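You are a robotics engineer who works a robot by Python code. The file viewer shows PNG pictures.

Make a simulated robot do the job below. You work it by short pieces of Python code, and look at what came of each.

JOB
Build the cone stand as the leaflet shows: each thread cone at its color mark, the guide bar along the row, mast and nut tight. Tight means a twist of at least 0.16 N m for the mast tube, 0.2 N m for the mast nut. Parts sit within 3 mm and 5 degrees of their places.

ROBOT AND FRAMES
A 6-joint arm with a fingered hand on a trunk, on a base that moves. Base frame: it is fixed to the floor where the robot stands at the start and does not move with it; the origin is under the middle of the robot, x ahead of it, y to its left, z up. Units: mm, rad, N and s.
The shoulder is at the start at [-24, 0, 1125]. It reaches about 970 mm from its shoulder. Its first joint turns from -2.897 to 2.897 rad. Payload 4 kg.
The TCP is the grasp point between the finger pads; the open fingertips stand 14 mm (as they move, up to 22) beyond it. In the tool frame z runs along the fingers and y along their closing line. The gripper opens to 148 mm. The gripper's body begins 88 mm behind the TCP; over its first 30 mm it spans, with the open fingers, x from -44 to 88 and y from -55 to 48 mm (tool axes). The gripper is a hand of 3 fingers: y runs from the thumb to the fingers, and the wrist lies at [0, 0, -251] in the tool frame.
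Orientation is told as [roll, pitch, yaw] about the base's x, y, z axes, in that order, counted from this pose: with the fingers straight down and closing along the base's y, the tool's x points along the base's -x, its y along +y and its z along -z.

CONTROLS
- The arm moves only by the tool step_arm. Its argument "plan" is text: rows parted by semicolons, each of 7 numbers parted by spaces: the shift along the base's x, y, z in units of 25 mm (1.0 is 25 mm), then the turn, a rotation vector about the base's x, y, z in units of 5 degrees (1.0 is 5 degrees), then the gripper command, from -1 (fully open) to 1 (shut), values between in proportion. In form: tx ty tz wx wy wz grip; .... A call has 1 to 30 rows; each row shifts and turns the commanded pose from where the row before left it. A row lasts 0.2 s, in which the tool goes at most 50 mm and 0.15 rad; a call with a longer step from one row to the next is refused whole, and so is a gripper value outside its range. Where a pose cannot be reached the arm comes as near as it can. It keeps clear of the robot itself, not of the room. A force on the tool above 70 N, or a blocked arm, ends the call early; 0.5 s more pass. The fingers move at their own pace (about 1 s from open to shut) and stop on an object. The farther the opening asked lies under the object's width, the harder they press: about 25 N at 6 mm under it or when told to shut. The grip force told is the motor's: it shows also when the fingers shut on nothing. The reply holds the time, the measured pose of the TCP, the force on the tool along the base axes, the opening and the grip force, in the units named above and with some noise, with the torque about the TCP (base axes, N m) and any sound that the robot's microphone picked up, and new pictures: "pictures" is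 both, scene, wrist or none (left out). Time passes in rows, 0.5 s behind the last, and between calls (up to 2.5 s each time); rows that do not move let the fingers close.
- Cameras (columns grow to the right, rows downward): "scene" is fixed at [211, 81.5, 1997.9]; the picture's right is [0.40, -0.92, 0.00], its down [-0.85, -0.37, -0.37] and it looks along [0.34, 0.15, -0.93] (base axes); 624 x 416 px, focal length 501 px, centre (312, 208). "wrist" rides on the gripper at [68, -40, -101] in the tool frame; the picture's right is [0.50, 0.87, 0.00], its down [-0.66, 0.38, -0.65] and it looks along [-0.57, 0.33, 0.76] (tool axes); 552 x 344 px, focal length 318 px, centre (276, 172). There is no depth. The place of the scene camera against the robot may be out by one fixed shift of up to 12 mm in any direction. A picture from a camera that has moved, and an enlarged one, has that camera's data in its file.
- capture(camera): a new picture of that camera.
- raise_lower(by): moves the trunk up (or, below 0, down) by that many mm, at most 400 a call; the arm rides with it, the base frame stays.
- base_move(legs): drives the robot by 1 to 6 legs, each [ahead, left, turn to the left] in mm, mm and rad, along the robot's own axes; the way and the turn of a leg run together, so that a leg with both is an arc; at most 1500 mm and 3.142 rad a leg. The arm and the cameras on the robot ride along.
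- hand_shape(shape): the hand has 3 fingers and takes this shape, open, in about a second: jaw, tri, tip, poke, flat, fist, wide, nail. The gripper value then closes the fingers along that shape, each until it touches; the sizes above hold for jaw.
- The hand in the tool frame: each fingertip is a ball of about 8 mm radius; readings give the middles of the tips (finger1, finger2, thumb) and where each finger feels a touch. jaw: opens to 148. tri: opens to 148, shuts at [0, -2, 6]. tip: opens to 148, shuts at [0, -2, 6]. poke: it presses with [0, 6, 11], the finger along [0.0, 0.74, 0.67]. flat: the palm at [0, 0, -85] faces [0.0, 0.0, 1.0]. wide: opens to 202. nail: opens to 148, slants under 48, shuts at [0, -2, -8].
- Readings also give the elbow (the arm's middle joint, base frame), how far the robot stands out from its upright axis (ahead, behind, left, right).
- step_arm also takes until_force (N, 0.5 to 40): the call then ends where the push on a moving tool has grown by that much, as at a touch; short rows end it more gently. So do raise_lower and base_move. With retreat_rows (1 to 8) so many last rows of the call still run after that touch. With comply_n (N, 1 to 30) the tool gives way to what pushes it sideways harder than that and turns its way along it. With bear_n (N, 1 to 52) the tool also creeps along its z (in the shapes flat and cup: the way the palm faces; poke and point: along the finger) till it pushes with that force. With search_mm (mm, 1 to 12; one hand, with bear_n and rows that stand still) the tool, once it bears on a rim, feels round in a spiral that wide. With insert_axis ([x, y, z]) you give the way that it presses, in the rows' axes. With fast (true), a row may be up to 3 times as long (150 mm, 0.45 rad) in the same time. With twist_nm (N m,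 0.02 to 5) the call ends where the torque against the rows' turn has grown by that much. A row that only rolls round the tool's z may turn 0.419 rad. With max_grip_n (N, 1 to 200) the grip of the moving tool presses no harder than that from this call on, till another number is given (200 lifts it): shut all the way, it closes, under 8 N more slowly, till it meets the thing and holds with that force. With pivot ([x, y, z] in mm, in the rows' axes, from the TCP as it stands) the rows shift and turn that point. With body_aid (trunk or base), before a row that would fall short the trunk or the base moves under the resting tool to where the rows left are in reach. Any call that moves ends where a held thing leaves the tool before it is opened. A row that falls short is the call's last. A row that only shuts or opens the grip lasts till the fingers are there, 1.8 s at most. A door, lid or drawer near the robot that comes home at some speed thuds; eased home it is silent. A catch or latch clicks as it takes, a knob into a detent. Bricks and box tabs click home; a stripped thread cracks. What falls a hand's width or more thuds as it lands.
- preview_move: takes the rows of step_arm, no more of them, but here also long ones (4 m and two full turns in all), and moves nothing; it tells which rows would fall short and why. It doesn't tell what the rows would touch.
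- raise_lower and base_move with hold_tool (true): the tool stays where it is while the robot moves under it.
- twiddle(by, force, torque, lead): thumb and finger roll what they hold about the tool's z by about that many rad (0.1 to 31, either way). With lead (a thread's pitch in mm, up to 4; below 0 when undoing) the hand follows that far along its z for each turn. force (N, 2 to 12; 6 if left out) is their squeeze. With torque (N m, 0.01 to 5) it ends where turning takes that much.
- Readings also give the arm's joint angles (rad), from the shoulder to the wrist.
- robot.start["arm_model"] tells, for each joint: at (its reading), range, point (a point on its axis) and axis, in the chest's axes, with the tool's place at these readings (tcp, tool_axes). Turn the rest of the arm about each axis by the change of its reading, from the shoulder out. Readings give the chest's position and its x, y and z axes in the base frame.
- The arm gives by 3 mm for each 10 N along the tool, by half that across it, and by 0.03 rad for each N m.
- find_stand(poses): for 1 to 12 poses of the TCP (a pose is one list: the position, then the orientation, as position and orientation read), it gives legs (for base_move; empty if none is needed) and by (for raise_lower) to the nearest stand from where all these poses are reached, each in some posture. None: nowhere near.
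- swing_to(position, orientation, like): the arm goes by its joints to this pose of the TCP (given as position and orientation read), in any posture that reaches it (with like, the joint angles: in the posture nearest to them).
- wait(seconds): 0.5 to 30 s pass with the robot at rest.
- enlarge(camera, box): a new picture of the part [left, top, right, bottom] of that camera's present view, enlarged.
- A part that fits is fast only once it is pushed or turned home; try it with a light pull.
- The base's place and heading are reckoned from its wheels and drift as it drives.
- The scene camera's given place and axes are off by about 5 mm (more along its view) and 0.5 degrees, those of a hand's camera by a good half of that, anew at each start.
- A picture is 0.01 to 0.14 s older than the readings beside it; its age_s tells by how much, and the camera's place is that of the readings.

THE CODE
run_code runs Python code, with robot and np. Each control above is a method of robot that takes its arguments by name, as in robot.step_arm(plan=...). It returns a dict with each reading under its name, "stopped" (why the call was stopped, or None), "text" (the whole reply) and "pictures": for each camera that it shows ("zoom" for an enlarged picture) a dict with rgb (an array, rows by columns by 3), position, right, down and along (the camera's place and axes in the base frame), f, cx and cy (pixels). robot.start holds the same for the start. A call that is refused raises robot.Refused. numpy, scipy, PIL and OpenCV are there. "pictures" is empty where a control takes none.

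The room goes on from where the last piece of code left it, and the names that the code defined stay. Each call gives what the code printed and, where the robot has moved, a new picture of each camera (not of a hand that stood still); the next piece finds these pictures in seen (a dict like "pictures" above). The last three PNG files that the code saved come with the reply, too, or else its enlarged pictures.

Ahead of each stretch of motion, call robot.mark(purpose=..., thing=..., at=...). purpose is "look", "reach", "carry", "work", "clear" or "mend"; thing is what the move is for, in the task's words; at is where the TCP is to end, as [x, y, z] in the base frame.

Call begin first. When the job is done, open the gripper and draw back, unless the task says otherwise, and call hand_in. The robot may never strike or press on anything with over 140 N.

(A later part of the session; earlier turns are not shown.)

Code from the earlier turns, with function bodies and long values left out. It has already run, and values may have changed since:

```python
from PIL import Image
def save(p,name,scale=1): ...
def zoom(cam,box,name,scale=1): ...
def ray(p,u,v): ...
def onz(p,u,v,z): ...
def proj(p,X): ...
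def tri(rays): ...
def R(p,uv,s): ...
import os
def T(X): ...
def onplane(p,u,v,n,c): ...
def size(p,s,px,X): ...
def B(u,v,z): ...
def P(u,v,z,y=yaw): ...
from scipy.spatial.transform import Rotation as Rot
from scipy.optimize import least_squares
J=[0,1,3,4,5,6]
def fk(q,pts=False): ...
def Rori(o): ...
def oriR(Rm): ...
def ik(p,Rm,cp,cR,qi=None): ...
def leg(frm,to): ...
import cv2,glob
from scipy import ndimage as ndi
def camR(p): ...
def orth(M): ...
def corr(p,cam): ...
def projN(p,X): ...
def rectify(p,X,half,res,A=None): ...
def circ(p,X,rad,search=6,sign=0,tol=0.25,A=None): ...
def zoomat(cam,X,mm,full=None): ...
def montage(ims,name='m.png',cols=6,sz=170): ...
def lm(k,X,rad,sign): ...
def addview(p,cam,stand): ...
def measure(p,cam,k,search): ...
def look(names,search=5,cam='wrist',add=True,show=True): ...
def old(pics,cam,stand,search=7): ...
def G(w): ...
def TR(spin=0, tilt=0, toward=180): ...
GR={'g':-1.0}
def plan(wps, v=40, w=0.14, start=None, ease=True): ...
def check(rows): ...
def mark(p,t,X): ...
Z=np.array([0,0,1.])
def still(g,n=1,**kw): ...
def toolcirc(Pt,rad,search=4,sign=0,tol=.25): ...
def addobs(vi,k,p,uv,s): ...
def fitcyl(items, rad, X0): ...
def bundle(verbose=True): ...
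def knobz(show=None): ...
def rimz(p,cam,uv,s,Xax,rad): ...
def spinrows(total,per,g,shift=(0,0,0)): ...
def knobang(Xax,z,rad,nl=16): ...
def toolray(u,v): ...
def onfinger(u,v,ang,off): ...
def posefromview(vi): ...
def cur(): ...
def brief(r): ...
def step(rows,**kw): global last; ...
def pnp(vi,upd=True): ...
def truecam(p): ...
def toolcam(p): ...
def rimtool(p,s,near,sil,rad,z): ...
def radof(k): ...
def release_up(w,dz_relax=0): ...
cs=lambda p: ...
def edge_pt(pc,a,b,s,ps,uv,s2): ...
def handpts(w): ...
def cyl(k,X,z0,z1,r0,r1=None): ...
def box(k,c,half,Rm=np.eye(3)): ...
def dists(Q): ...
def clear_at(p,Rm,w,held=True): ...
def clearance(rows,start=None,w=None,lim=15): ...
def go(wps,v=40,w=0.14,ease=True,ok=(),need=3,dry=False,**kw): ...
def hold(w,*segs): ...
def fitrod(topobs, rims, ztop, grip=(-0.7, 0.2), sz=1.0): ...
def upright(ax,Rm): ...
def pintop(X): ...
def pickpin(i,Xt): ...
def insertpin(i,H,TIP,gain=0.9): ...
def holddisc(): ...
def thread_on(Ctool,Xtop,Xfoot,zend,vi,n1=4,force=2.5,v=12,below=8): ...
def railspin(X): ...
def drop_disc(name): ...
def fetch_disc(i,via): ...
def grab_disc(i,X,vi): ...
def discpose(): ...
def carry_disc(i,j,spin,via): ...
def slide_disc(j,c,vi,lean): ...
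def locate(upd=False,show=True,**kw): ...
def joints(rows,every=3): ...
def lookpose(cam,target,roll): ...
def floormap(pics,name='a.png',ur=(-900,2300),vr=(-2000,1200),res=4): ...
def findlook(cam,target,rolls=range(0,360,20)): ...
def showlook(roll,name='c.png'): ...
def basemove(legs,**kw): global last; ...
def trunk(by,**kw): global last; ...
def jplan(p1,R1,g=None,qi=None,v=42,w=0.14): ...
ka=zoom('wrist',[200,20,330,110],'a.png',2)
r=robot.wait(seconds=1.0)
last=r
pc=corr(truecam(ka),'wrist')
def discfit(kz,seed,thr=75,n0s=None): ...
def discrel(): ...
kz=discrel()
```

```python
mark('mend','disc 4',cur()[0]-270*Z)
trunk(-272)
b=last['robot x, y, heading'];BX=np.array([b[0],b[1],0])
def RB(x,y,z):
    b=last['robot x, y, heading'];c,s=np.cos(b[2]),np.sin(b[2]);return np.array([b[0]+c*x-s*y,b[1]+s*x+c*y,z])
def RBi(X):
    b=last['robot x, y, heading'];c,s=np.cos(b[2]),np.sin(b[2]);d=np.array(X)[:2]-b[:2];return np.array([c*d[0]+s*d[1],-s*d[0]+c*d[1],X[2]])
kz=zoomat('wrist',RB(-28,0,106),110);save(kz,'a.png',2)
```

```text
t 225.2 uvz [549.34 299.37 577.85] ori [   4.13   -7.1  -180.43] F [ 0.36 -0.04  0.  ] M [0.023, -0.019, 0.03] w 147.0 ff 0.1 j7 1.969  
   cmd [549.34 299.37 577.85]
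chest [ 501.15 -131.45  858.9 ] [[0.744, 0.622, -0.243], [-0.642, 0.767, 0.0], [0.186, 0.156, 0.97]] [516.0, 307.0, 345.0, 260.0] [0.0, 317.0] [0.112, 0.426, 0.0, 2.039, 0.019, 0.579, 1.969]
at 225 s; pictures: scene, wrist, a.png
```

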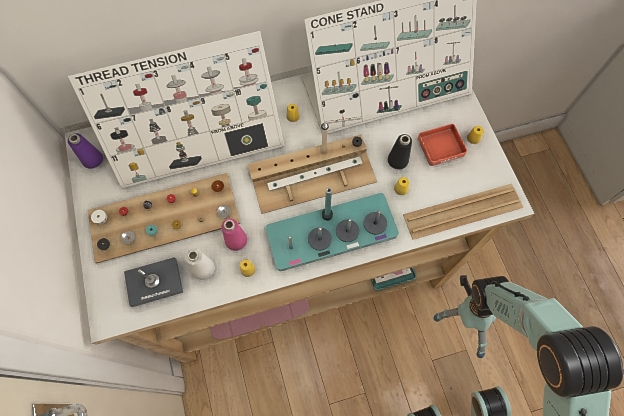

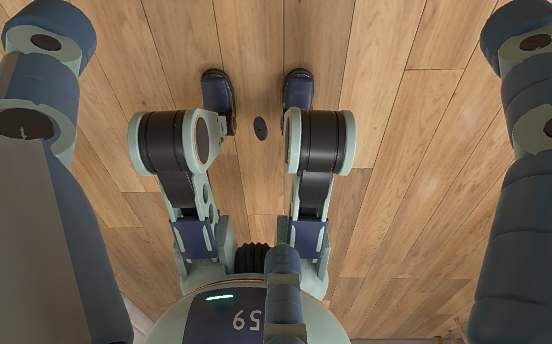

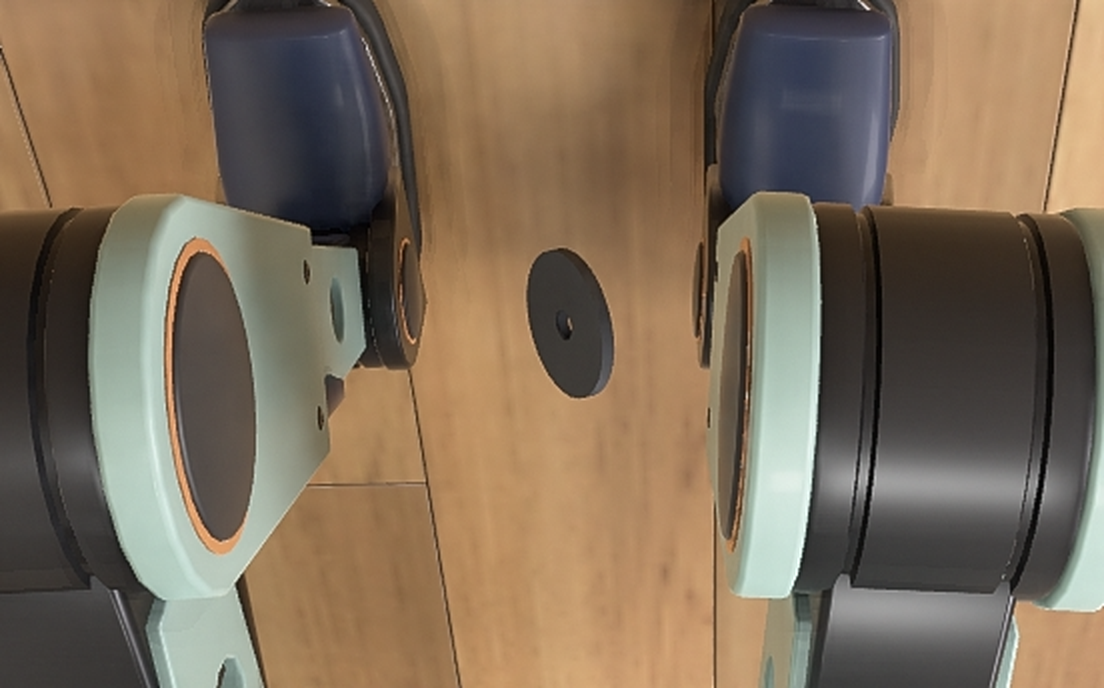

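```python
kz=zoomat('wrist',RB(-28,0,106),40);uv=proj(corr(truecam(kz),'wrist'),RB(-28,0,106));print(uv)
a=np.asarray(kz['rgb']).astype(float);m=(a[...,0]<90)&(a[...,0]-a[...,2]<20);lab,n=ndi.label(m);cm=[(np.hypot(*(np.array(ndi.center_of_mass(lab==i))[::-1]-uv)),i) for i in range(1,n+1) if (lab==i).sum()>500];i=min(cm)[1];yy,xx=np.where(lab==i)
fit=discfit(kz,(xx[len(xx)//5],yy[len(yy)//5]));DX=fit[0][1];print('robot frame',RBi(DX))
def Rdir(zdir,spin):
    zd=np.array(zdir,float);zd/=np.linalg.norm(zd);R_=TR(spin);a=R_[:,2];n=np.cross(a,zd);s=np.linalg.norm(n)
    return Rot.from_rotvec(n/max(s,1e-9)*np.arctan2(s,a@zd)).as_matrix()@R_
def pv(p1,R1,g=0.8,start=None):
    p,Rm=cur();row=list((p1-p)/25)+list(np.degrees(Rot.from_matrix(R1@Rm.T).as_rotvec())/5)+[g]
    return robot.preview_move(plan=' '.join('%.4f'%a for a in row))['text'].split('\n')[0]
for x,z,slope in [(350,20,90),(300,20,90),(260,20,90),(300,106,60),(200,106,45),(150,106,45),(100,106,40),(50,106,35),(-20,106,35),(200,200,30),(100,200,30)]:
    zd=RB(-np.cos(np.radians(slope)),0,-np.sin(np.radians(slope)))-RB(0,0,0)
    print(x,z,slope,pv(RB(x,0,z),Rdir(zd,-180))[:230])
```

```text
[278.28 175.96]
0.74 [ 506.25 -103.18  112.74] [-0.82  0.18  0.54]
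0.81 [ 507.1  -103.05  112.55] [0.88 0.45 0.18]
11.73 [ 496.93 -224.07  -23.85] [0.03 0.71 0.7 ]
robot frame [-10.17  -5.53 112.74]
350 20 90 would fall short: row 1 (row 1: the arm can't take that pose from this posture; short by 240.0 mm and 0.052 rad; no clear posture reaches the last pose from here; with body_aid the robot looks for a place from which the rows are i
300 20 90 would fall short: row 1 (row 1: the arm can't take that pose from this posture; short by 312.0 mm and 0.087 rad; no clear posture reaches the last pose from here; with body_aid the robot looks for a place from which the rows are i
260 20 90 would fall short: row 1 (row 1: the arm can't take that pose from this posture; short by 345.0 mm and 0.087 rad; no clear posture reaches the last pose from here; with body_aid the robot looks for a place from which the rows are i
300 106 60 every row is in reach
200 106 45 would fall short: row 1 (row 1: the arm would meet the robot's body; short by 35.0 mm and 0.052 rad; no clear posture reaches the last pose from here; with body_aid the robot looks for a place from which the rows are in reach)
150 106 45 would fall short: row 1 (row 1: the arm would meet the robot's body; short by 206.0 mm and 0.244 rad; no clear posture reaches the last pose from here; it does with the base 318.0 mm ahead and 318.0 to the left; with body_aid the 
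100 106 40 would fall short: row 1 (row 1: the arm would meet the robot's body; short by 251.0 mm and 0.314 rad; no clear posture reaches the last pose from here; with body_aid the robot looks for a place from which the rows are in reach)
50 106 35 would fall short: row 1 (row 1: the arm would meet the robot's body; short by 273.0 mm and 0.367 rad; no clear posture reaches the last pose from here; with body_aid the robot looks for a place from which the rows are in reach)
-20 106 35 would fall short: row 1 (row 1: the arm would meet the robot's body; short by 310.0 mm and 0.401 rad; no clear posture reaches the last pose from here; with body_aid the robot looks for a place from which the rows are in reach)
200 200 30 every row is in reach
100 200 30 would fall short: row 1 (row 1: the arm would meet the robot's body; short by 145.0 mm and 0.262 rad; no clear posture reaches the last pose from here; it does with the base 212.0 mm ahead and 212.0 to the left; with body_aid the
at 225 s; pictures: scene, wrist, 844_zoom.png
```

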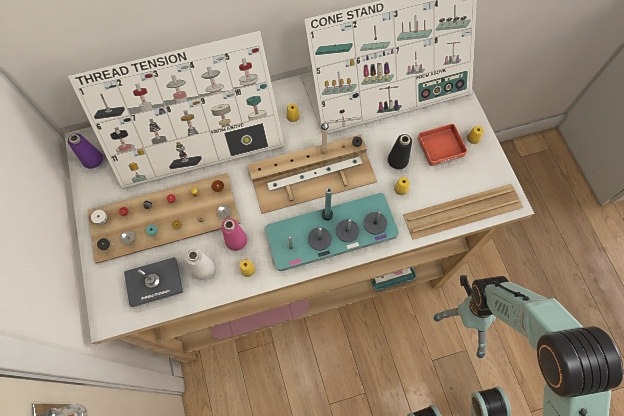

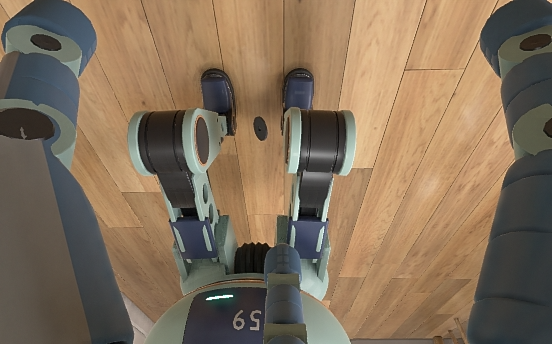

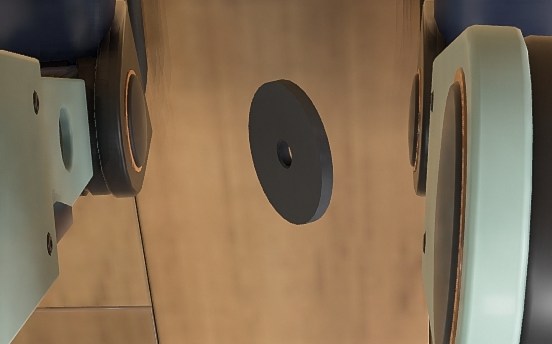

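```python
cp=np.array(last['chest position']);cR=orth(np.array(last['chest axes']).T)
for az in (0,-30,-45,-60,-90,45):
  for rr in (330,400,460,520):
    X=RB(rr*np.cos(np.radians(az)),rr*np.sin(np.radians(az)),14)
    q,e=ik(X,TR(az),cp,cR,[-np.radians(az),1.9,0,.6,0,.3,-1])
    t=pv(X,TR(az));print(az,rr,round(e,1),q[J],t[:30],'|',t[t.find('rad;')+4:][:70],'|',t[t.find('(row 1:')+7:][:45])
print(robot.find_stand(poses=[[float(a) for a in RB(400,-100,14)]+[0,0,0.2]])['text'])
```

```text
0 330 0.0 [-0.    1.93  0.93 -0.01  0.04 -1.04] would fall short: row 1 (row 1 |  another posture of the arm reaches the last pose; with body_aid the r |  the arm would meet the robot's body; short b
0 400 0.0 [-0.    2.04  0.52 -0.    0.34 -1.05] would fall short: row 1 (row 1 |  another posture of the arm reaches the last pose; with body_aid the r |  joint 6 at its end (1 is at the shoulder); s
0 460 24.1 [-0.    2.06  0.37 -0.    0.4  -1.05] would fall short: row 1 (row 1 |  no clear posture reaches the last pose from here; with body_aid the r |  joint 6 at its end (1 is at the shoulder); s
0 520 53.7 [-0.    2.06  0.29 -0.    0.41 -1.05] would fall short: row 1 (row 1 |  no clear posture reaches the last pose from here; with body_aid the r |  joint 6 at its end (1 is at the shoulder); s
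-30 330 0.0 [ 0.37  1.95  0.93  1.25  0.09 -2.12] would fall short: row 1 (row 1 |  another posture of the arm reaches the last pose; with body_aid the r |  the arm can't take that pose from this postu
-30 400 0.0 [ 0.39  2.06  0.53  0.28  0.34 -1.17] every row is in reach | ry row is in reach | row is in reach
-30 460 24.9 [ 0.4   2.06  0.42  0.23  0.38 -1.12] would fall short: row 1 (row 1 |  no clear posture reaches the last pose from here; with body_aid the r |  joint 2 at its end (1 is at the shoulder); s
-30 520 53.7 [ 0.41  2.06  0.34  0.2   0.39 -1.1 ] would fall short: row 1 (row 1 |  no clear posture reaches the last pose from here; with body_aid the r |  joint 2 at its end (1 is at the shoulder); s
-45 330 0.0 [ 0.55  1.98  0.94  1.44  0.13 -2.24] would fall short: row 1 (row 1 |  another posture of the arm reaches the last pose; with body_aid the r |  the arm would meet the robot's body; short b
-45 400 2.6 [ 0.58  2.06  0.59  0.45  0.31 -1.27] every row is in reach | ry row is in reach | row is in reach
-45 460 26.5 [ 0.6   2.06  0.48  0.36  0.35 -1.18] would fall short: row 1 (row 1 |  no clear posture reaches the last pose from here; with body_aid the r |  joint 2 at its end (1 is at the shoulder); s
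-45 520 54.5 [ 0.61  2.06  0.4   0.32  0.37 -1.14] would fall short: row 1 (row 1 |  no clear posture reaches the last pose from here; it does with the ba |  joint 2 at its end (1 is at the shoulder); s
-60 330 0.0 [ 0.74  2.01  0.95  1.57  0.16 -2.3 ] would fall short: row 1 (row 1 |  another posture of the arm reaches the last pose; with body_aid the r |  the arm can't take that pose from this postu
-60 400 7.5 [ 0.78  2.06  0.68  0.67  0.27 -1.42] would fall short: row 1 (row 1 |  no clear posture reaches the last pose from here; it does with the ba |  joint 2 at its end (1 is at the shoulder); s
-60 460 29.9 [ 0.8   2.06  0.57  0.51  0.32 -1.27] would fall short: row 1 (row 1 |  no clear posture reaches the last pose from here; with body_aid the r |  joint 2 at its end (1 is at the shoulder); s
-60 520 56.6 [ 0.82  2.06  0.48  0.44  0.34 -1.2 ] would fall short: row 1 (row 1 |  no clear posture reaches the last pose from here; with body_aid the r |  joint 2 at its end (1 is at the shoulder); s
-90 330 13.1 [ 1.13  2.06  1.05  1.94  0.22 -2.54] would fall short: row 1 (row 1 |  no clear posture reaches the last pose from here; with body_aid the r |  the arm can't take that pose from this postu
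-90 400 26.4 [ 1.19  2.06  0.9   1.27  0.21 -1.91] would fall short: row 1 (row 1 |  no clear posture reaches the last pose from here; with body_aid the r |  the arm can't take that pose from this postu
-90 460 44.6 [ 1.23  2.06  0.78  0.91  0.24 -1.58] would fall short: row 1 (row 1 |  no clear posture reaches the last pose from here; with body_aid the r |  joint 2 at its end (1 is at the shoulder); s
-90 520 67.8 [ 1.26  2.06  0.69  0.72  0.26 -1.41] would fall short: row 1 (row 1 |  no clear posture reaches the last pose from here; with body_aid the r |  joint 2 at its end (1 is at the shoulder); s
45 330 0.0 [-0.55  1.98  0.94 -1.43  0.13  0.13] would fall short: row 1 (row 1 |  another posture of the arm reaches the last pose; with body_aid the r |  the arm can't take that pose from this postu
45 400 2.9 [-0.59  2.06  0.59 -0.45  0.31 -0.83] would fall short: row 1 (row 1 |  no clear posture reaches the last pose from here; with body_aid the r |  the arm can't take that pose from this postu
45 460 26.8 [-0.6   2.06  0.48 -0.36  0.35 -0.91] would fall short: row 1 (row 1 |  no clear posture reaches the last pose from here; with body_aid the r |  joint 6 at its end (1 is at the shoulder); s
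45 520 54.8 [-0.62  2.06  0.4  -0.32  0.37 -0.95] would fall short: row 1 (row 1 |  no clear posture reaches the last pose from here; it does with the ba |  joint 6 at its end (1 is at the shoulder); s
legs: None
by: None
at 225 s; pictures: scene, wrist
```

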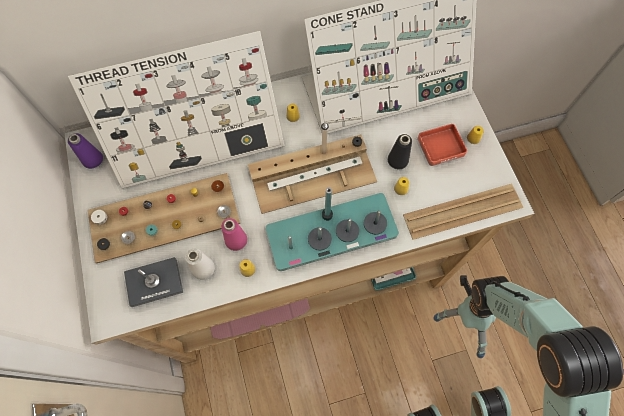

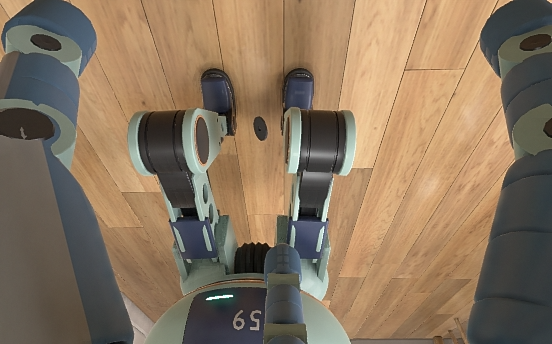

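```python
mark('mend','disc 4',cur()[0]+317*Z)
trunk(317)
kz=zoomat('wrist',RB(-28,0,80),130);save(kz,'a.png',2)
```

```text
t 229.7 uvz [550.18 298.65 894.35] ori [   4.13   -6.93 -180.32] F [ 0.06  0.08 -0.2 ] M [-0.001, 0.014, 0.02] w 147.0 ff 0.0 j7 1.998  
   cmd [550.18 298.65 894.35]
chest [ 501.35 -129.66 1168.8 ] [[0.765, 0.64, -0.073], [-0.642, 0.767, 0.0], [0.056, 0.047, 0.997]] [514.0, 260.0, 345.0, 260.0] [-317.0, 0.0] [0.112, 0.583, 0.0, 2.059, -0.016, 0.565, 1.998]
at 230 s; pictures: scene, wrist, a.png
```

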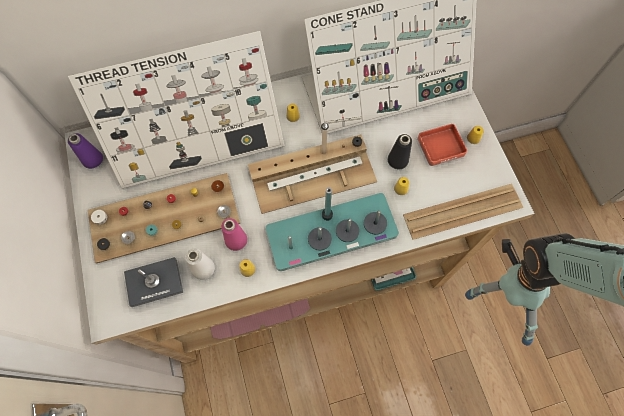

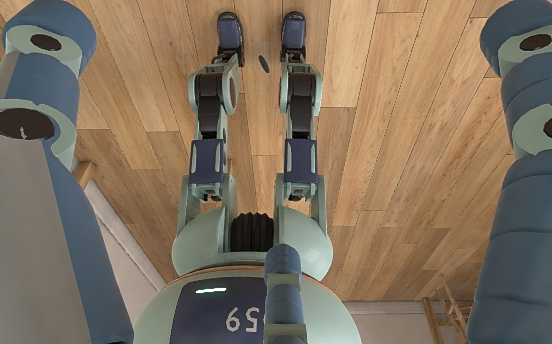

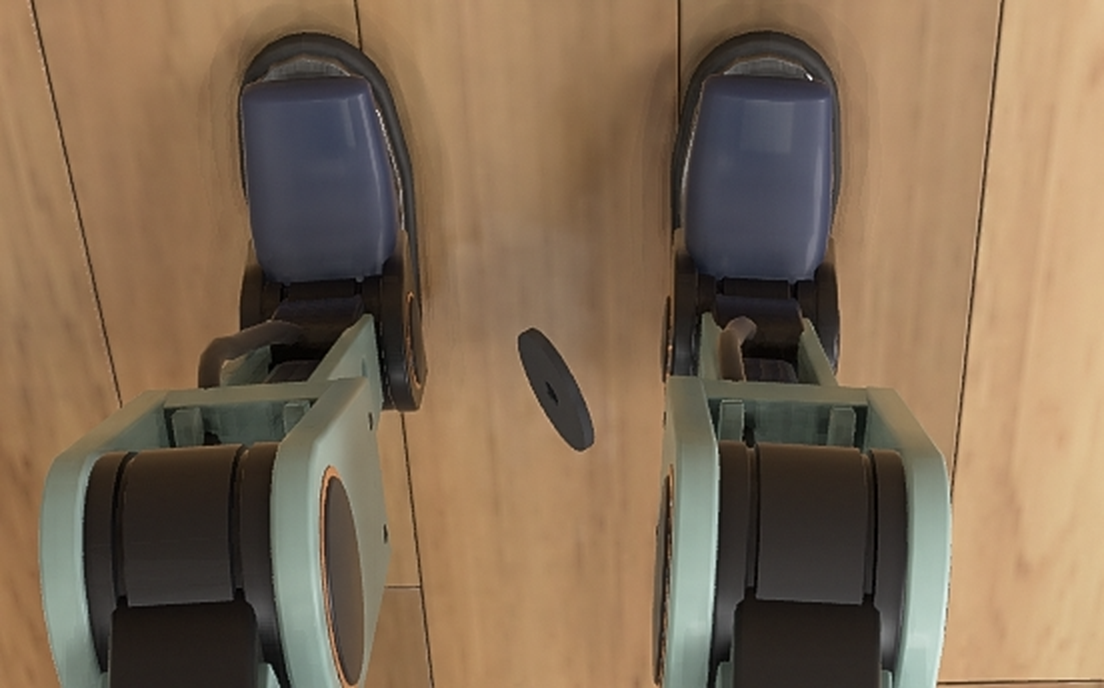

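```python
def fitdisc(guess=(-28,0,106),name='a.png'):
    kz=zoomat('wrist',RB(*guess),40);uv=proj(corr(truecam(kz),'wrist'),RB(*guess));save(kz,name,1)
    a=np.asarray(kz['rgb']).astype(float);m=(a[...,0]<90)&(a[...,0]-a[...,2]<20);lab,n=ndi.label(m);cm=[(np.hypot(*(np.array(ndi.center_of_mass(lab==i))[::-1]-uv)),i) for i in range(1,n+1) if (lab==i).sum()>500];i=min(cm)[1];yy,xx=np.where(lab==i)
    fit=discfit(kz,(xx[len(xx)//5],yy[len(yy)//5]));print('robot frame',RBi(fit[0][1]),'px',xx.mean().round(1),yy.mean().round(1),len(xx));return fit
fitdisc()
r=robot.wait(seconds=20);last=r;brief(r)
_=fitdisc(name='b.png')
```

```text
0.31 [ 505.98 -120.7   112.48] [-0.84 -0.25  0.49]
0.33 [ 506.34 -120.58  112.3 ] [-0.86 -0.51  0.03]
robot frame [-30.86  -1.51 112.48] px 282.3 184.8 3369
t 249.7 uvz [549.46 299.19 894.07] ori [   4.13   -6.93 -180.32] F [-0.18  0.41  0.  ] M [0.0, 0.0, -0.04] w 147.0 ff 0.0 j7 1.997  
   > mean force: [-0.03, -0.03, -0.01]
   cmd [550.18 298.65 894.35]
0.29 [ 505.67 -122.27  111.73] [-0.84 -0.25  0.48]
0.32 [ 506.04 -122.15  111.55] [-0.86 -0.51  0.04]
robot frame [-32.79  -1.17 111.73] px 287.7 186.8 3322
at 250 s; pictures: scene, wrist, a.png, b.png
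```

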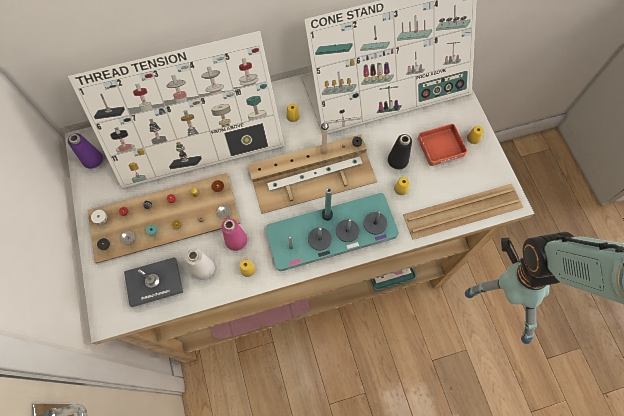

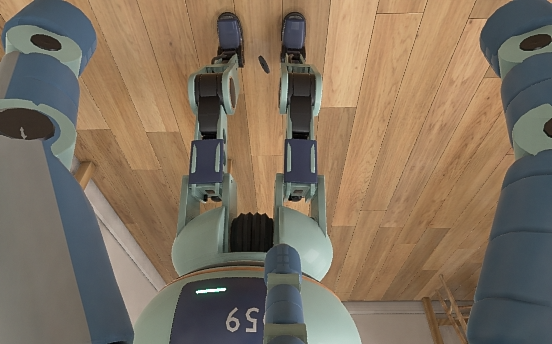

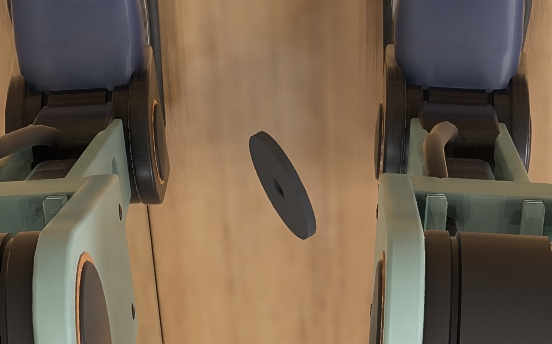

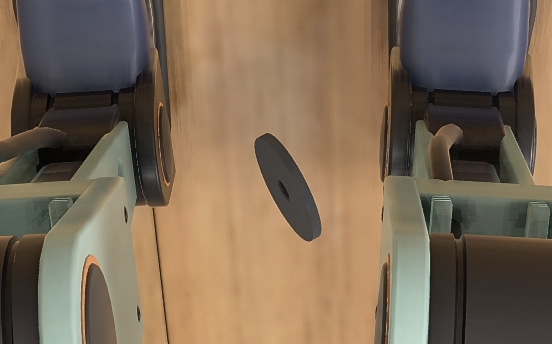

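```python
def discpx():
    kz=robot.enlarge(camera='wrist',box=[217,35,309,92])['pictures']['zoom'];a=np.asarray(kz['rgb']).astype(float);m=(a[...,0]<90)&(a[...,0]-a[...,2]<20);m[:,:200]=0;m[:,365:]=0
    lab,n=ndi.label(m);i=1+np.argmax([(lab==i).sum() for i in range(1,n+1)]);yy,xx=np.where(lab==i);return kz,(xx.mean().round(2),yy.mean().round(2),len(xx))
k0,c0_=discpx();print(c0_)
r=robot.wait(seconds=30);last=r
k1,c1_=discpx();print(c1_)
g=lambda k:np.asarray(k['rgb']).astype(np.float32).mean(-1)
print('background shift',cv2.phaseCorrelate(g(k0)[:,:190],g(k1)[:,:190]),cv2.phaseCorrelate(g(k0)[:,370:],g(k1)[:,370:]))
Image.fromarray(np.hstack([k0['rgb'],k1['rgb']]).astype(np.uint8)).save('a.png')
```

```text
(np.float64(281.84), np.float64(178.03), 3414)
(np.float64(281.89), np.float64(177.42), 3388)
background shift ((0.06074001842185339, 0.022421348030974286), 0.9864671336279975) ((0.03073987051459426, 0.022040406846969063), 0.997770286489416)
at 280 s; pictures: scene, wrist, a.png
```

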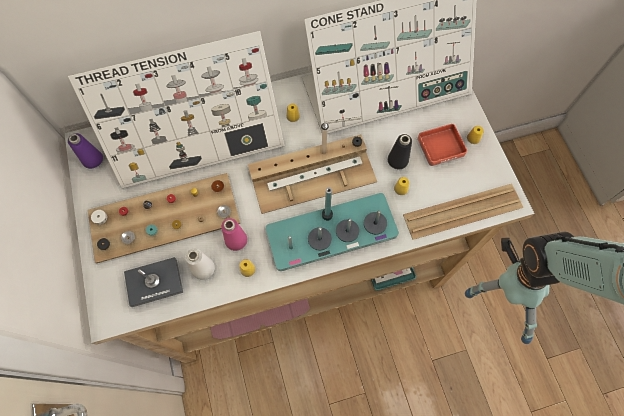

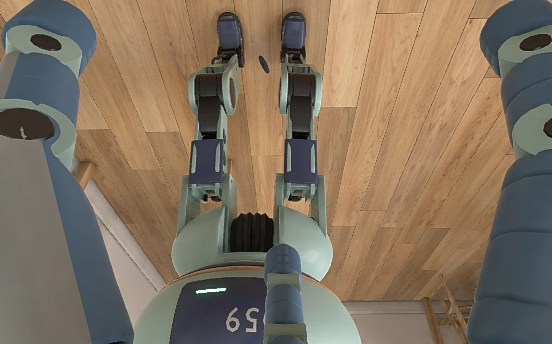

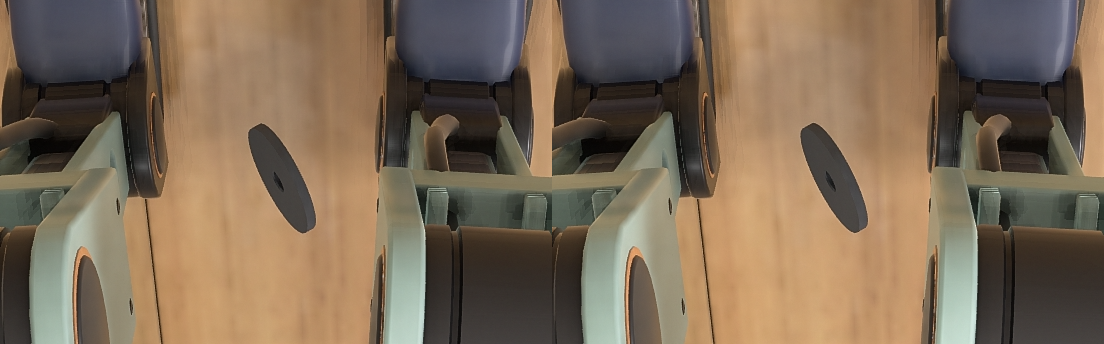

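```python
import time
for i in range(4):
    t0=time.time();r=robot.wait(seconds=30);last=r
    k1,c1_=discpx();print(r['clock'],c1_,round(time.time()-t0,1),'heard' in r['text'])
Image.fromarray(np.hstack([k0['rgb'],k1['rgb']]).astype(np.uint8)).save('a.png')
for x,y,z,slope,az in [(230,0,106,45,0),(200,0,106,35,0),(200,0,150,30,0),(170,0,150,25,0),(170,0,200,20,0),(140,0,250,20,0),(100,0,300,20,0),(-100,-230,130,45,-110),(-80,-200,150,40,-110),(-120,-170,150,35,-120)]:
    a=np.radians(az);zd=RB(-np.cos(np.radians(slope))*np.cos(a),-np.cos(np.radians(slope))*np.sin(a),-np.sin(np.radians(slope)))-RB(0,0,0)
    t=pv(RB(x,y,z),Rdir(zd,-180+az),1);print(x,y,z,slope,t[t.find('rad;')+4:][:150])
```

```text
309.7 (np.float64(281.89), np.float64(176.64), 3433) 16.8 False
339.7 (np.float64(281.82), np.float64(175.35), 3443) 15.0 False
369.7 (np.float64(281.41), np.float64(172.73), 3472) 15.4 False
399.7 (np.float64(280.54), np.float64(164.54), 4067) 14.7 False
230 0 106 45  no clear posture reaches the last pose from here; with body_aid the robot looks for a place from which the rows are in reach)
200 0 106 35  no clear posture reaches the last pose from here; with body_aid the robot looks for a place from which the rows are in reach)
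200 0 150 30  no clear posture reaches the last pose from here; with body_aid the robot looks for a place from which the rows are in reach)
170 0 150 25  no clear posture reaches the last pose from here; with body_aid the robot looks for a place from which the rows are in reach)
170 0 200 20  the last pose is in reach with the trunk moved by -300.0 mm; with body_aid the robot looks for a place from which the rows are in reach)
140 0 250 20  the last pose is in reach with the trunk moved by -250.0 mm; with body_aid the robot looks for a place from which the rows are in reach)
100 0 300 20  no clear posture reaches the last pose from here; it does with the base -100.0 mm ahead and 0.0 to the left and the trunk moved by -300.0; with body_
-100 -230 130 45  no clear posture reaches the last pose from here; it does with the base -424.0 mm ahead and -424.0 to the left and the trunk moved by -300.0; with bo
-80 -200 150 40  no clear posture reaches the last pose from here; it does with the base -424.0 mm ahead and -424.0 to the left and the trunk moved by -300.0; with bo
-120 -170 150 35  no clear posture reaches the last pose from here; with body_aid the robot looks for a place from which the rows are in reach)
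at 400 s; pictures: scene, wrist, a.png
```

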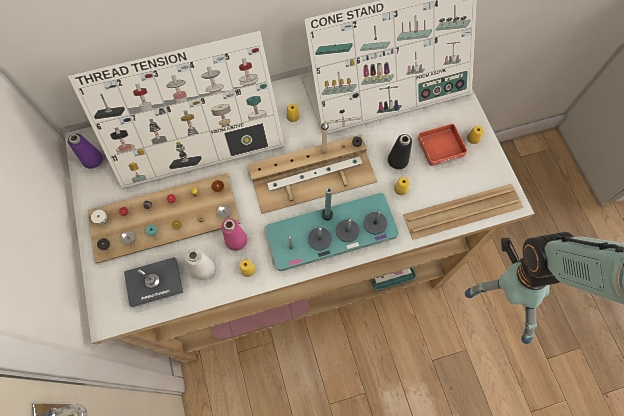

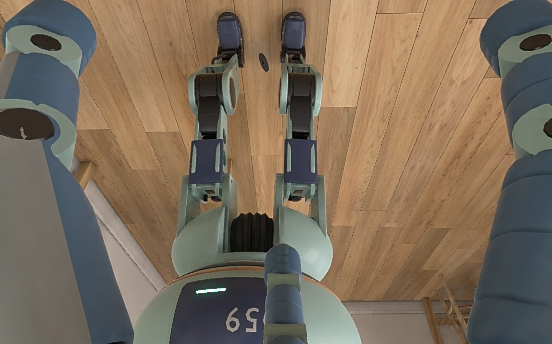

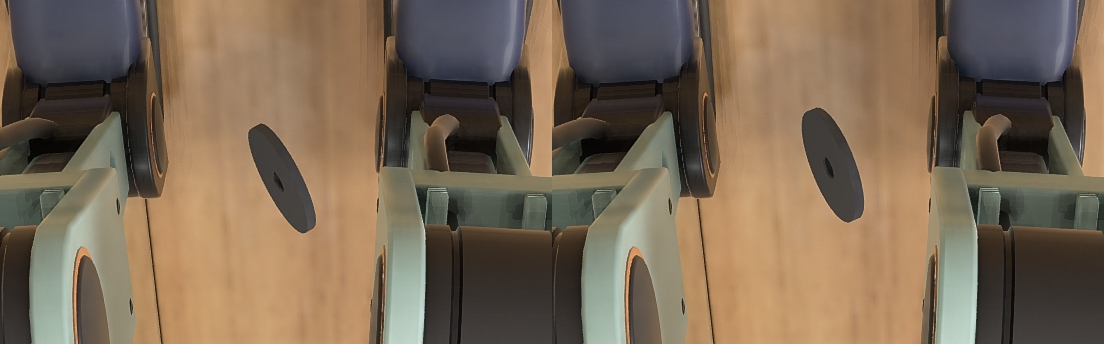

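```python
prev=c1_
for i in range(6):
    r=robot.wait(seconds=10);last=r
    try: k1,c1_=discpx()
    except Exception: c1_=(0,0,0)
    print(r['clock'],c1_,'heard' in r['text'])
    if 'heard' in r['text'] or abs(c1_[1]-prev[1])>25: break
    prev=c1_
_=zoom('wrist',[170,0,370,125],'a.png',2)
```

```text
409.7 (np.float64(280.63), np.float64(164.8), 4046) False
419.7 (np.float64(280.58), np.float64(164.66), 4075) False
429.7 (np.float64(280.63), np.float64(164.66), 4050) False
439.7 (np.float64(280.67), np.float64(164.69), 4042) False
449.7 (np.float64(280.67), np.float64(164.56), 4036) False
459.7 (np.float64(280.68), np.float64(164.52), 4057) False
at 460 s; pictures: scene, wrist, a.png
```

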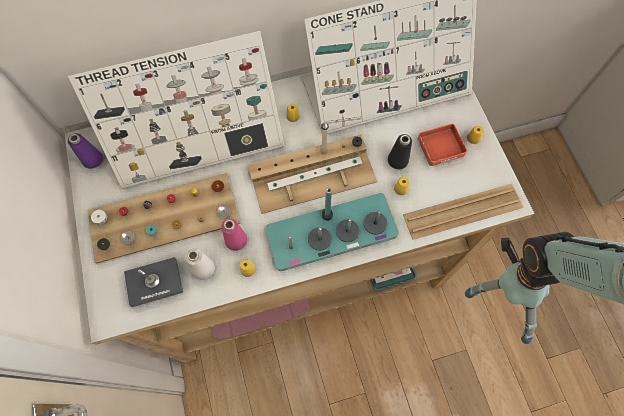

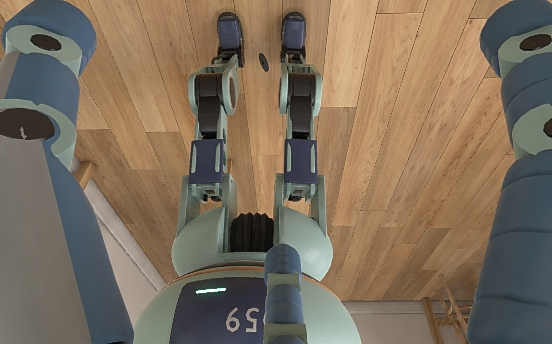

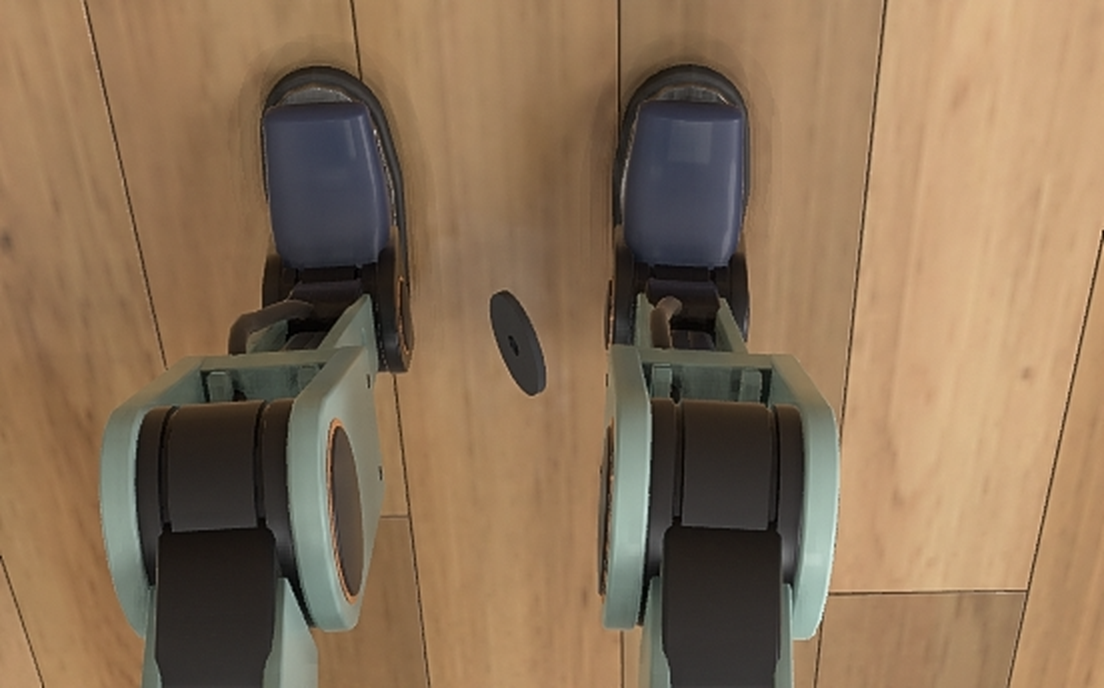

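```python
fit=fitdisc()
# the robot's legs, from the two views
pc=corr(truecam(_),'wrist')
for k,(uv,z) in {'toe L':((312,67),10),'toe R':((688,66),10),'ankle cap L':((403,320),70),'ankle cap R':((611,315),70)}.items(): print(k,RBi(onz(pc,uv[0]/2,uv[1]/2,z)))
for z in (60,80,100): print(z,RBi(onz(pc,403/2,320/2,z)))
```

```text
0.56 [ 505.13 -117.46  107.65] [-0.86 -0.13  0.49]
0.6 [ 505.58 -117.34  107.5 ] [0.89 0.45 0.07]
robot frame [-27.98  -0.61 107.65] px 286.7 173.8 3923
toe L [ 78.98 108.69  10.  ]
toe R [ 78.12 -93.26  10.  ]
ankle cap L [-34.38  65.34  70.  ]
ankle cap R [-32.13 -51.82  70.  ]
60 [-39.97  66.5   60.  ]
80 [-28.78  64.17  80.  ]
100 [-17.6   61.83 100.  ]
at 460 s; pictures: a.png
```

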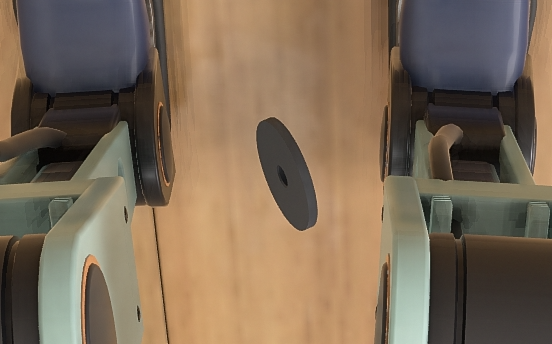

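```python
mark('mend','disc 4',cur()[0]-317*Z)
trunk(-317)
def discpx(box=[214,100,306,157]):
    kz=robot.enlarge(camera='wrist',box=box)['pictures']['zoom'];a=np.asarray(kz['rgb']).astype(float);m=(a[...,0]<90)&(a[...,0]-a[...,2]<20);m[:,:165]=0;m[:,400:]=0
    lab,n=ndi.label(m)
    if n==0: return kz,(0,0,0)
    i=1+np.argmax([(lab==i).sum() for i in range(1,n+1)]);yy,xx=np.where(lab==i);return kz,(float(xx.mean().round(2)),float(yy.mean().round(2)),len(xx))
k0,prev=discpx();print(prev);fit=fitdisc((-10,0,110),'b.png')
for i in range(5):
    r=robot.wait(seconds=20);last=r;k1,c1_=discpx();print(r['clock'],c1_,'heard' in r['text'])
    if 'heard' in r['text'] or abs(c1_[1]-prev[1])>40: break
    prev=c1_
Image.fromarray(np.hstack([k0['rgb'],k1['rgb']]).astype(np.uint8)).save('a.png');os.remove('b.png')
```

```text
t 464.1 uvz [550.48 299.94 578.34] ori [   4.07   -7.1  -180.43] F [-0.41 -0.18  0.8 ] M [0.013, 0.015, 0.01] w 147.0 ff 0.1 j7 1.969  
   cmd [550.48 299.94 578.34]
chest [ 501.53 -132.55  857.9 ] [[0.744, 0.622, -0.242], [-0.642, 0.767, 0.0], [0.186, 0.155, 0.97]] [515.0, 307.0, 345.0, 260.0] [0.0, 317.0] [0.113, 0.419, 0.0, 2.04, 0.019, 0.581, 1.969]
(279.34, 176.2, 8031)
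1.44 [ 508.14 -109.2   104.72] [-0.83  0.13  0.54]
1.53 [ 508.93 -109.14  104.42] [0.88 0.46 0.13]
12.51 [ 498.27 -241.5   -45.25] [0.02 0.66 0.75]
robot frame [-19.72  -3.61 104.72] px 291.5 182.3 8070
484.1 (279.98, 174.59, 8458) False
504.1 (279.25, 172.51, 8276) False
524.1 (279.18, 171.76, 8379) False
544.1 (278.62, 170.83, 8211) False
564.1 (278.7, 170.44, 8437) False
at 564 s; pictures: scene, wrist, a.png
```

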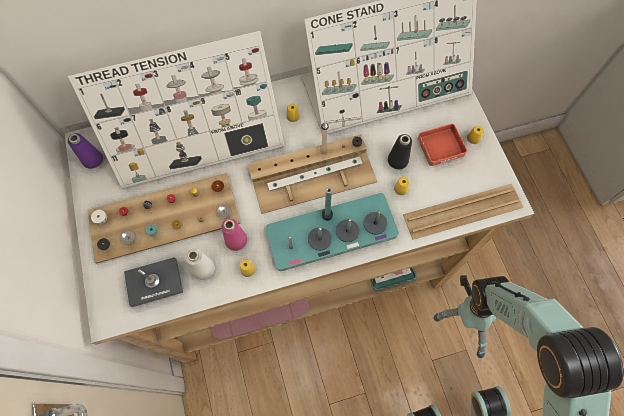

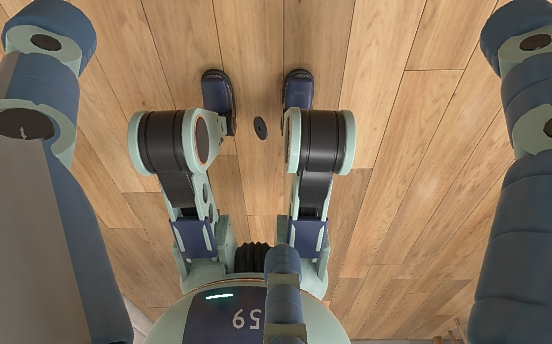

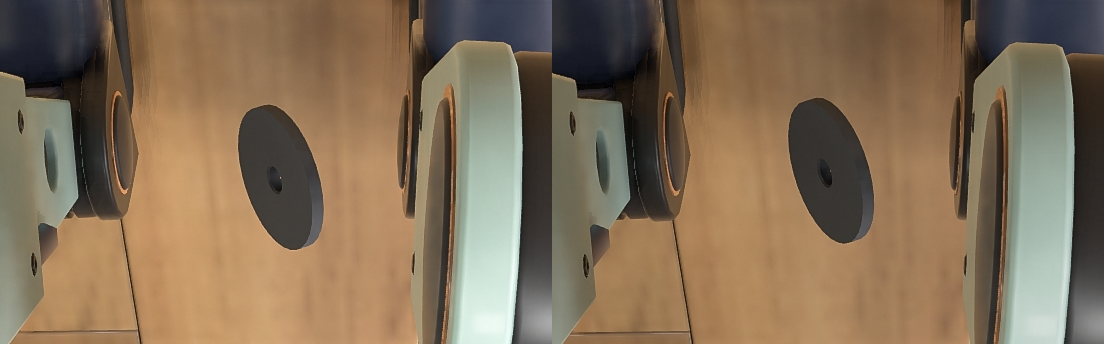

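```python
cp=np.array(last['chest position']);cR=orth(np.array(last['chest axes']).T)
DC=np.array([-20,0,105.]);found=[]
def verdict(p1,R1):
    t=pv(p1,R1,1)
    return 'Y' if 'every row' in t else ('P' if 'another posture' in t else ('T' if 'in reach with the trunk' in t else '.'))
t0=time.time()
for slope in (10,20,30,40):
    print('slope',slope)
    for z in (300,250,200,160,120):
        s=''
        for x in (60,100,130,160,190,220,250):
            zd=RB(-np.cos(np.radians(slope)),0,-np.sin(np.radians(slope)))-RB(0,0,0);R1=Rdir(zd,-180)
            q,e=ik(RB(x,0,z),R1,cp,cR,[0,1.8,0,1,0,1,2])
            s+=verdict(RB(x,0,z),R1) if e<1 else 'k'
        print(z,s)
print(time.time()-t0)
```

```text
slope 10
300 ....TYY
250 ....Ykk
200 ..kkkkk
160 kkkkkkk
120 kkkkkkk
slope 20
300 ...TTYY
250 ...YYYY
200 ..PYYkk
160 .Pkkkkk
120 kkkkkkk
slope 30
300 ..TTYYY
250 ..TYYYY
200 ..PPYYY
160 .PPPYYk
120 ...kkkk
slope 40
300 ..TTYYY
250 .TTYYYY
200 .TTPYYY
160 .TPPYYY
120 ......k
24.147475719451904
at 564 s; pictures: scene, wrist
```

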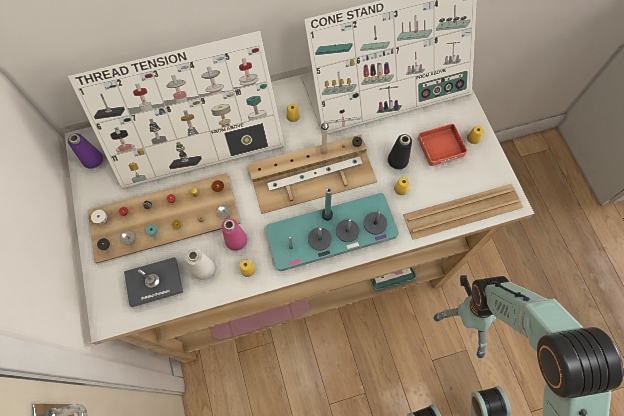

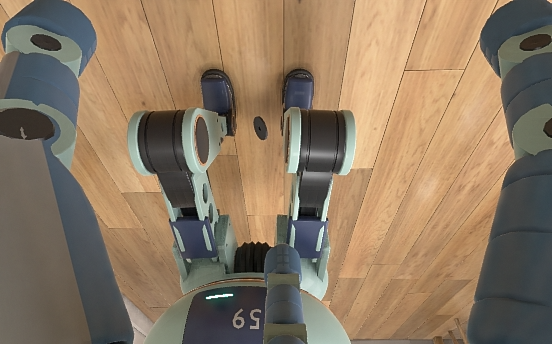

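```python
still(G(16),max_grip_n=25)
def Rside(az,slope,roll):
    a=np.radians(az);s=np.radians(slope);zd=RB(-np.cos(s)*np.cos(a),-np.cos(s)*np.sin(a),-np.sin(s))-RB(0,0,0)
    return Rdir(zd,-180+az)@Rot.from_rotvec([0,0,np.radians(roll)]).as_matrix()
def verdict(p1,R1):
    t=pv(p1,R1,GR['g'])
    return 'Y' if 'every row' in t else ('P' if 'another posture' in t else ('T' if 'in reach with the trunk' in t else '.'))
t0=time.time()
for az in (-45,-60,-75,-90,-105):
    for slope in (30,40,50):
        s=''
        for d in (20,40,60,80,100,130,160):
            R1=Rside(az,slope,0);X=RB(-20,-5,112)-R1[:,2]*d
            q,e=ik(X,R1,cp,cR,[-np.radians(az),1.9,0,1,0,1,2])
            s+=verdict(X,R1) if e<1 else 'k'
        print(az,slope,s)
print(time.time()-t0)
```

```text
t 567.2 uvz [550.51 300.06 577.94] ori [   4.07   -6.99 -180.43] F [ 0.04  0.36 -0.3 ] M [0.049, 0.011, -0.03] w 15.1 ff 0.0 j7 1.969  
   > mean force: [0.0, 0.12, 0.0]
   > joints allow a turn about the tool's z of: [1.047, -4.887]
   cmd [550.48 299.94 578.34]
-45 30 .......
-45 40 .......
-45 50 .......
-60 30 k......
-60 40 .......
-60 50 .......
-75 30 kk.....
-75 40 .......
-75 50 .......
-90 30 kkk...P
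-90 40 ......P
-90 50 .......
-105 30 kkkkkPP
-105 40 kk...PP
-105 50 .....TT
30.148239374160767
at 567 s; pictures: scene, wrist
```

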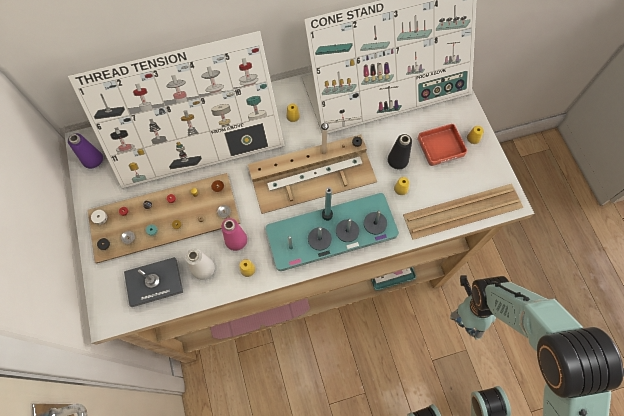

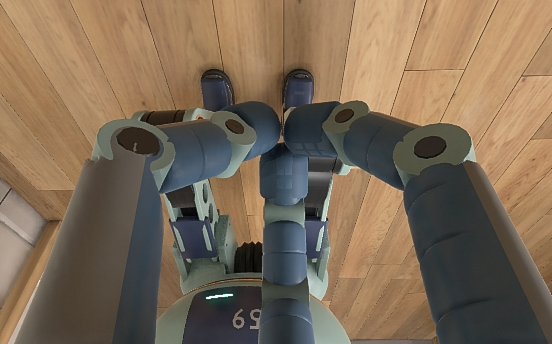

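```python
def pvpath(wps,g=None):
    p,Rm=cur();rows=[]
    for p1,R1 in wps:
        rows.append(list((p1-p)/25)+list(np.degrees(Rot.from_matrix(R1@Rm.T).as_rotvec())/5)+[GR['g'] if g is None else g]);p,Rm=p1,R1
    return robot.preview_move(plan='; '.join(' '.join('%.4f'%a for a in row) for row in rows))['text'].split('\n')[0]
import re
t0=time.time()
for slope in (20,25,30,35):
  for zt in (105,125,145):
    R1=Rside(0,slope,0);ds=list(range(300,20,-10));tgt=RB(-20,0,zt)
    out=[]
    for d in (200,160,140,120,100,80,60):
        X=tgt-R1[:,2]*d;q,e=ik(X,R1,cp,cR,[0,1.8,0,1,0,1,2])
        if e>1: out.append('k');continue
        t=pvpath([(RB(380,0,380),Rside(0,50,0)),(RB(300,0,300),R1),(tgt-R1[:,2]*230+20*Z,R1),(X,R1)]);m=re.search(r'short: row ([\d, ]+) \(row \d+: ([^;]*);( short by [\d.]+)?',t)
        out.append('Y' if 'every row' in t else f"[{m.group(1)} {m.group(2)[-12:]}{(m.group(3) or '')[9:]}]")
    print(slope,zt,' '.join(out))
print(time.time()-t0)
```

```text
20 105 k k k k k k k
20 125 Y Y Y Y [4 robot's body 13.0] [4 robot's body 36.0] [4 robot's body 60.0]
20 145 Y Y Y [4 robot's body 13.0] [4 robot's body 37.0] [4 robot's body 61.0] [4 robot's body 83.0]
25 105 Y Y Y Y Y [4 robot's body 28.0] [4 robot's body 49.0]
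25 125 Y Y Y [4 robot's body 5.0] [4 robot's body 31.0] [4 robot's body 55.0] [4 robot's body 78.0]
25 145 Y Y [4 robot's body 10.0] [4 robot's body 37.0] [4 robot's body 59.0] [4 robot's body 83.0] [4 robot's body 105.0]
30 105 Y Y Y [4 robot's body 9.0] [4 robot's body 34.0] [4 robot's body 59.0] [4 robot's body 82.0]
30 125 Y Y [4 robot's body 19.0] [4 robot's body 43.0] [4 robot's body 66.0] [4 robot's body 87.0] [4 robot's body 108.0]
30 145 Y [4 robot's body 24.0] [4 robot's body 53.0] [4 robot's body 76.0] [4 robot's body 100.0] [4 robot's body 121.0] [4 robot's body 143.0]
35 105 Y [4 robot's body 22.0] [4 robot's body 45.0] [4 robot's body 67.0] [4 robot's body 88.0] [4 robot's body 110.0] [4 robot's body 130.0]
35 125 Y [4 robot's body 47.0] [4 robot's body 73.0] [4 robot's body 96.0] [4 robot's body 117.0] [4 robot's body 138.0] [4 robot's body 160.0]
35 145 [4 robot's body 46.0] [4 robot's body 85.0] [4 robot's body 105.0] [4 robot's body 125.0] [4 robot's body 145.0] [4 robot's body 165.0] [4 robot's body 185.0]
20.92981767654419
at 567 s; pictures: scene, wrist
```

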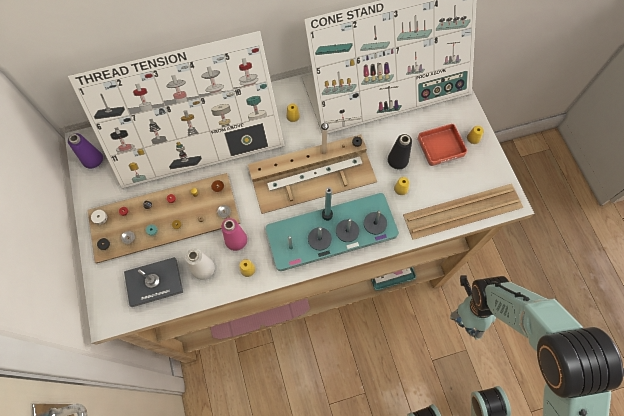

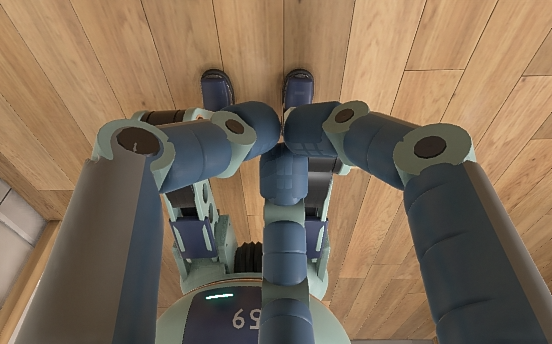

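```python
def probe(X,R1,via):
    t=pvpath(via+[(X,R1)]);m=re.search(r'short: row ([\d, ]+) \(row \d+: ([^;]*);( short by [\d.]+)?',t)
    return 'Y' if 'every row' in t else f"[{m.group(1)} {m.group(2)[-14:]}{(m.group(3) or '')[9:]}]"
for (x,y,az,slope) in [(150,0,0,35),(200,0,0,45),(240,0,0,55),(270,0,0,60),(290,0,0,60),(320,0,0,65),(200,-200,-45,60),(170,-170,-45,55)]:
    R1=Rside(az,slope,0);out=[]
    for z in (130,110,90,70,50,30):
        q,e=ik(RB(x,y,z),R1,cp,cR,[0,1.8,0,1,0,1,2])
        out.append('k' if e>1 else probe(RB(x,y,z),R1,[(RB(380,y,380),Rside(az,50,0)),(RB(x+80,y*1.3,220),R1),(RB(x,y,150),R1)]))
    print(x,y,slope,' '.join(out))
Sn=corr(robot.capture(camera='scene')['pictures']['scene'],'scene');wf_=corr(truecam(robot.capture(camera='wrist')['pictures']['wrist']),'wrist')
print('knee',RBi(tri([ray(Sn,491,401),ray(wf_,320,143)])[0]))
```

```text
150 0 35 Y Y k k k k
200 0 45 Y [4 e robot's body 4.0] [4 e robot's body 23.0] k k k
240 0 55 Y [4 e robot's body 4.0] [4 e robot's body 23.0] [4 e robot's body 44.0] [4 e robot's body 64.0] k
270 0 60 Y Y [4 e robot's body 12.0] [4 e robot's body 32.0] [4 e robot's body 53.0] k
290 0 60 Y Y Y [4 e robot's body 5.0] k k
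320 0 65 Y Y Y Y Y k
200 -200 60 Y Y Y [4 e robot's body 14.0] k k
170 -170 55 Y Y [4 e robot's body 22.0] [4 e robot's body 42.0] k k
knee [172.29 -99.88 349.58]
at 567 s; pictures: scene, wrist
```

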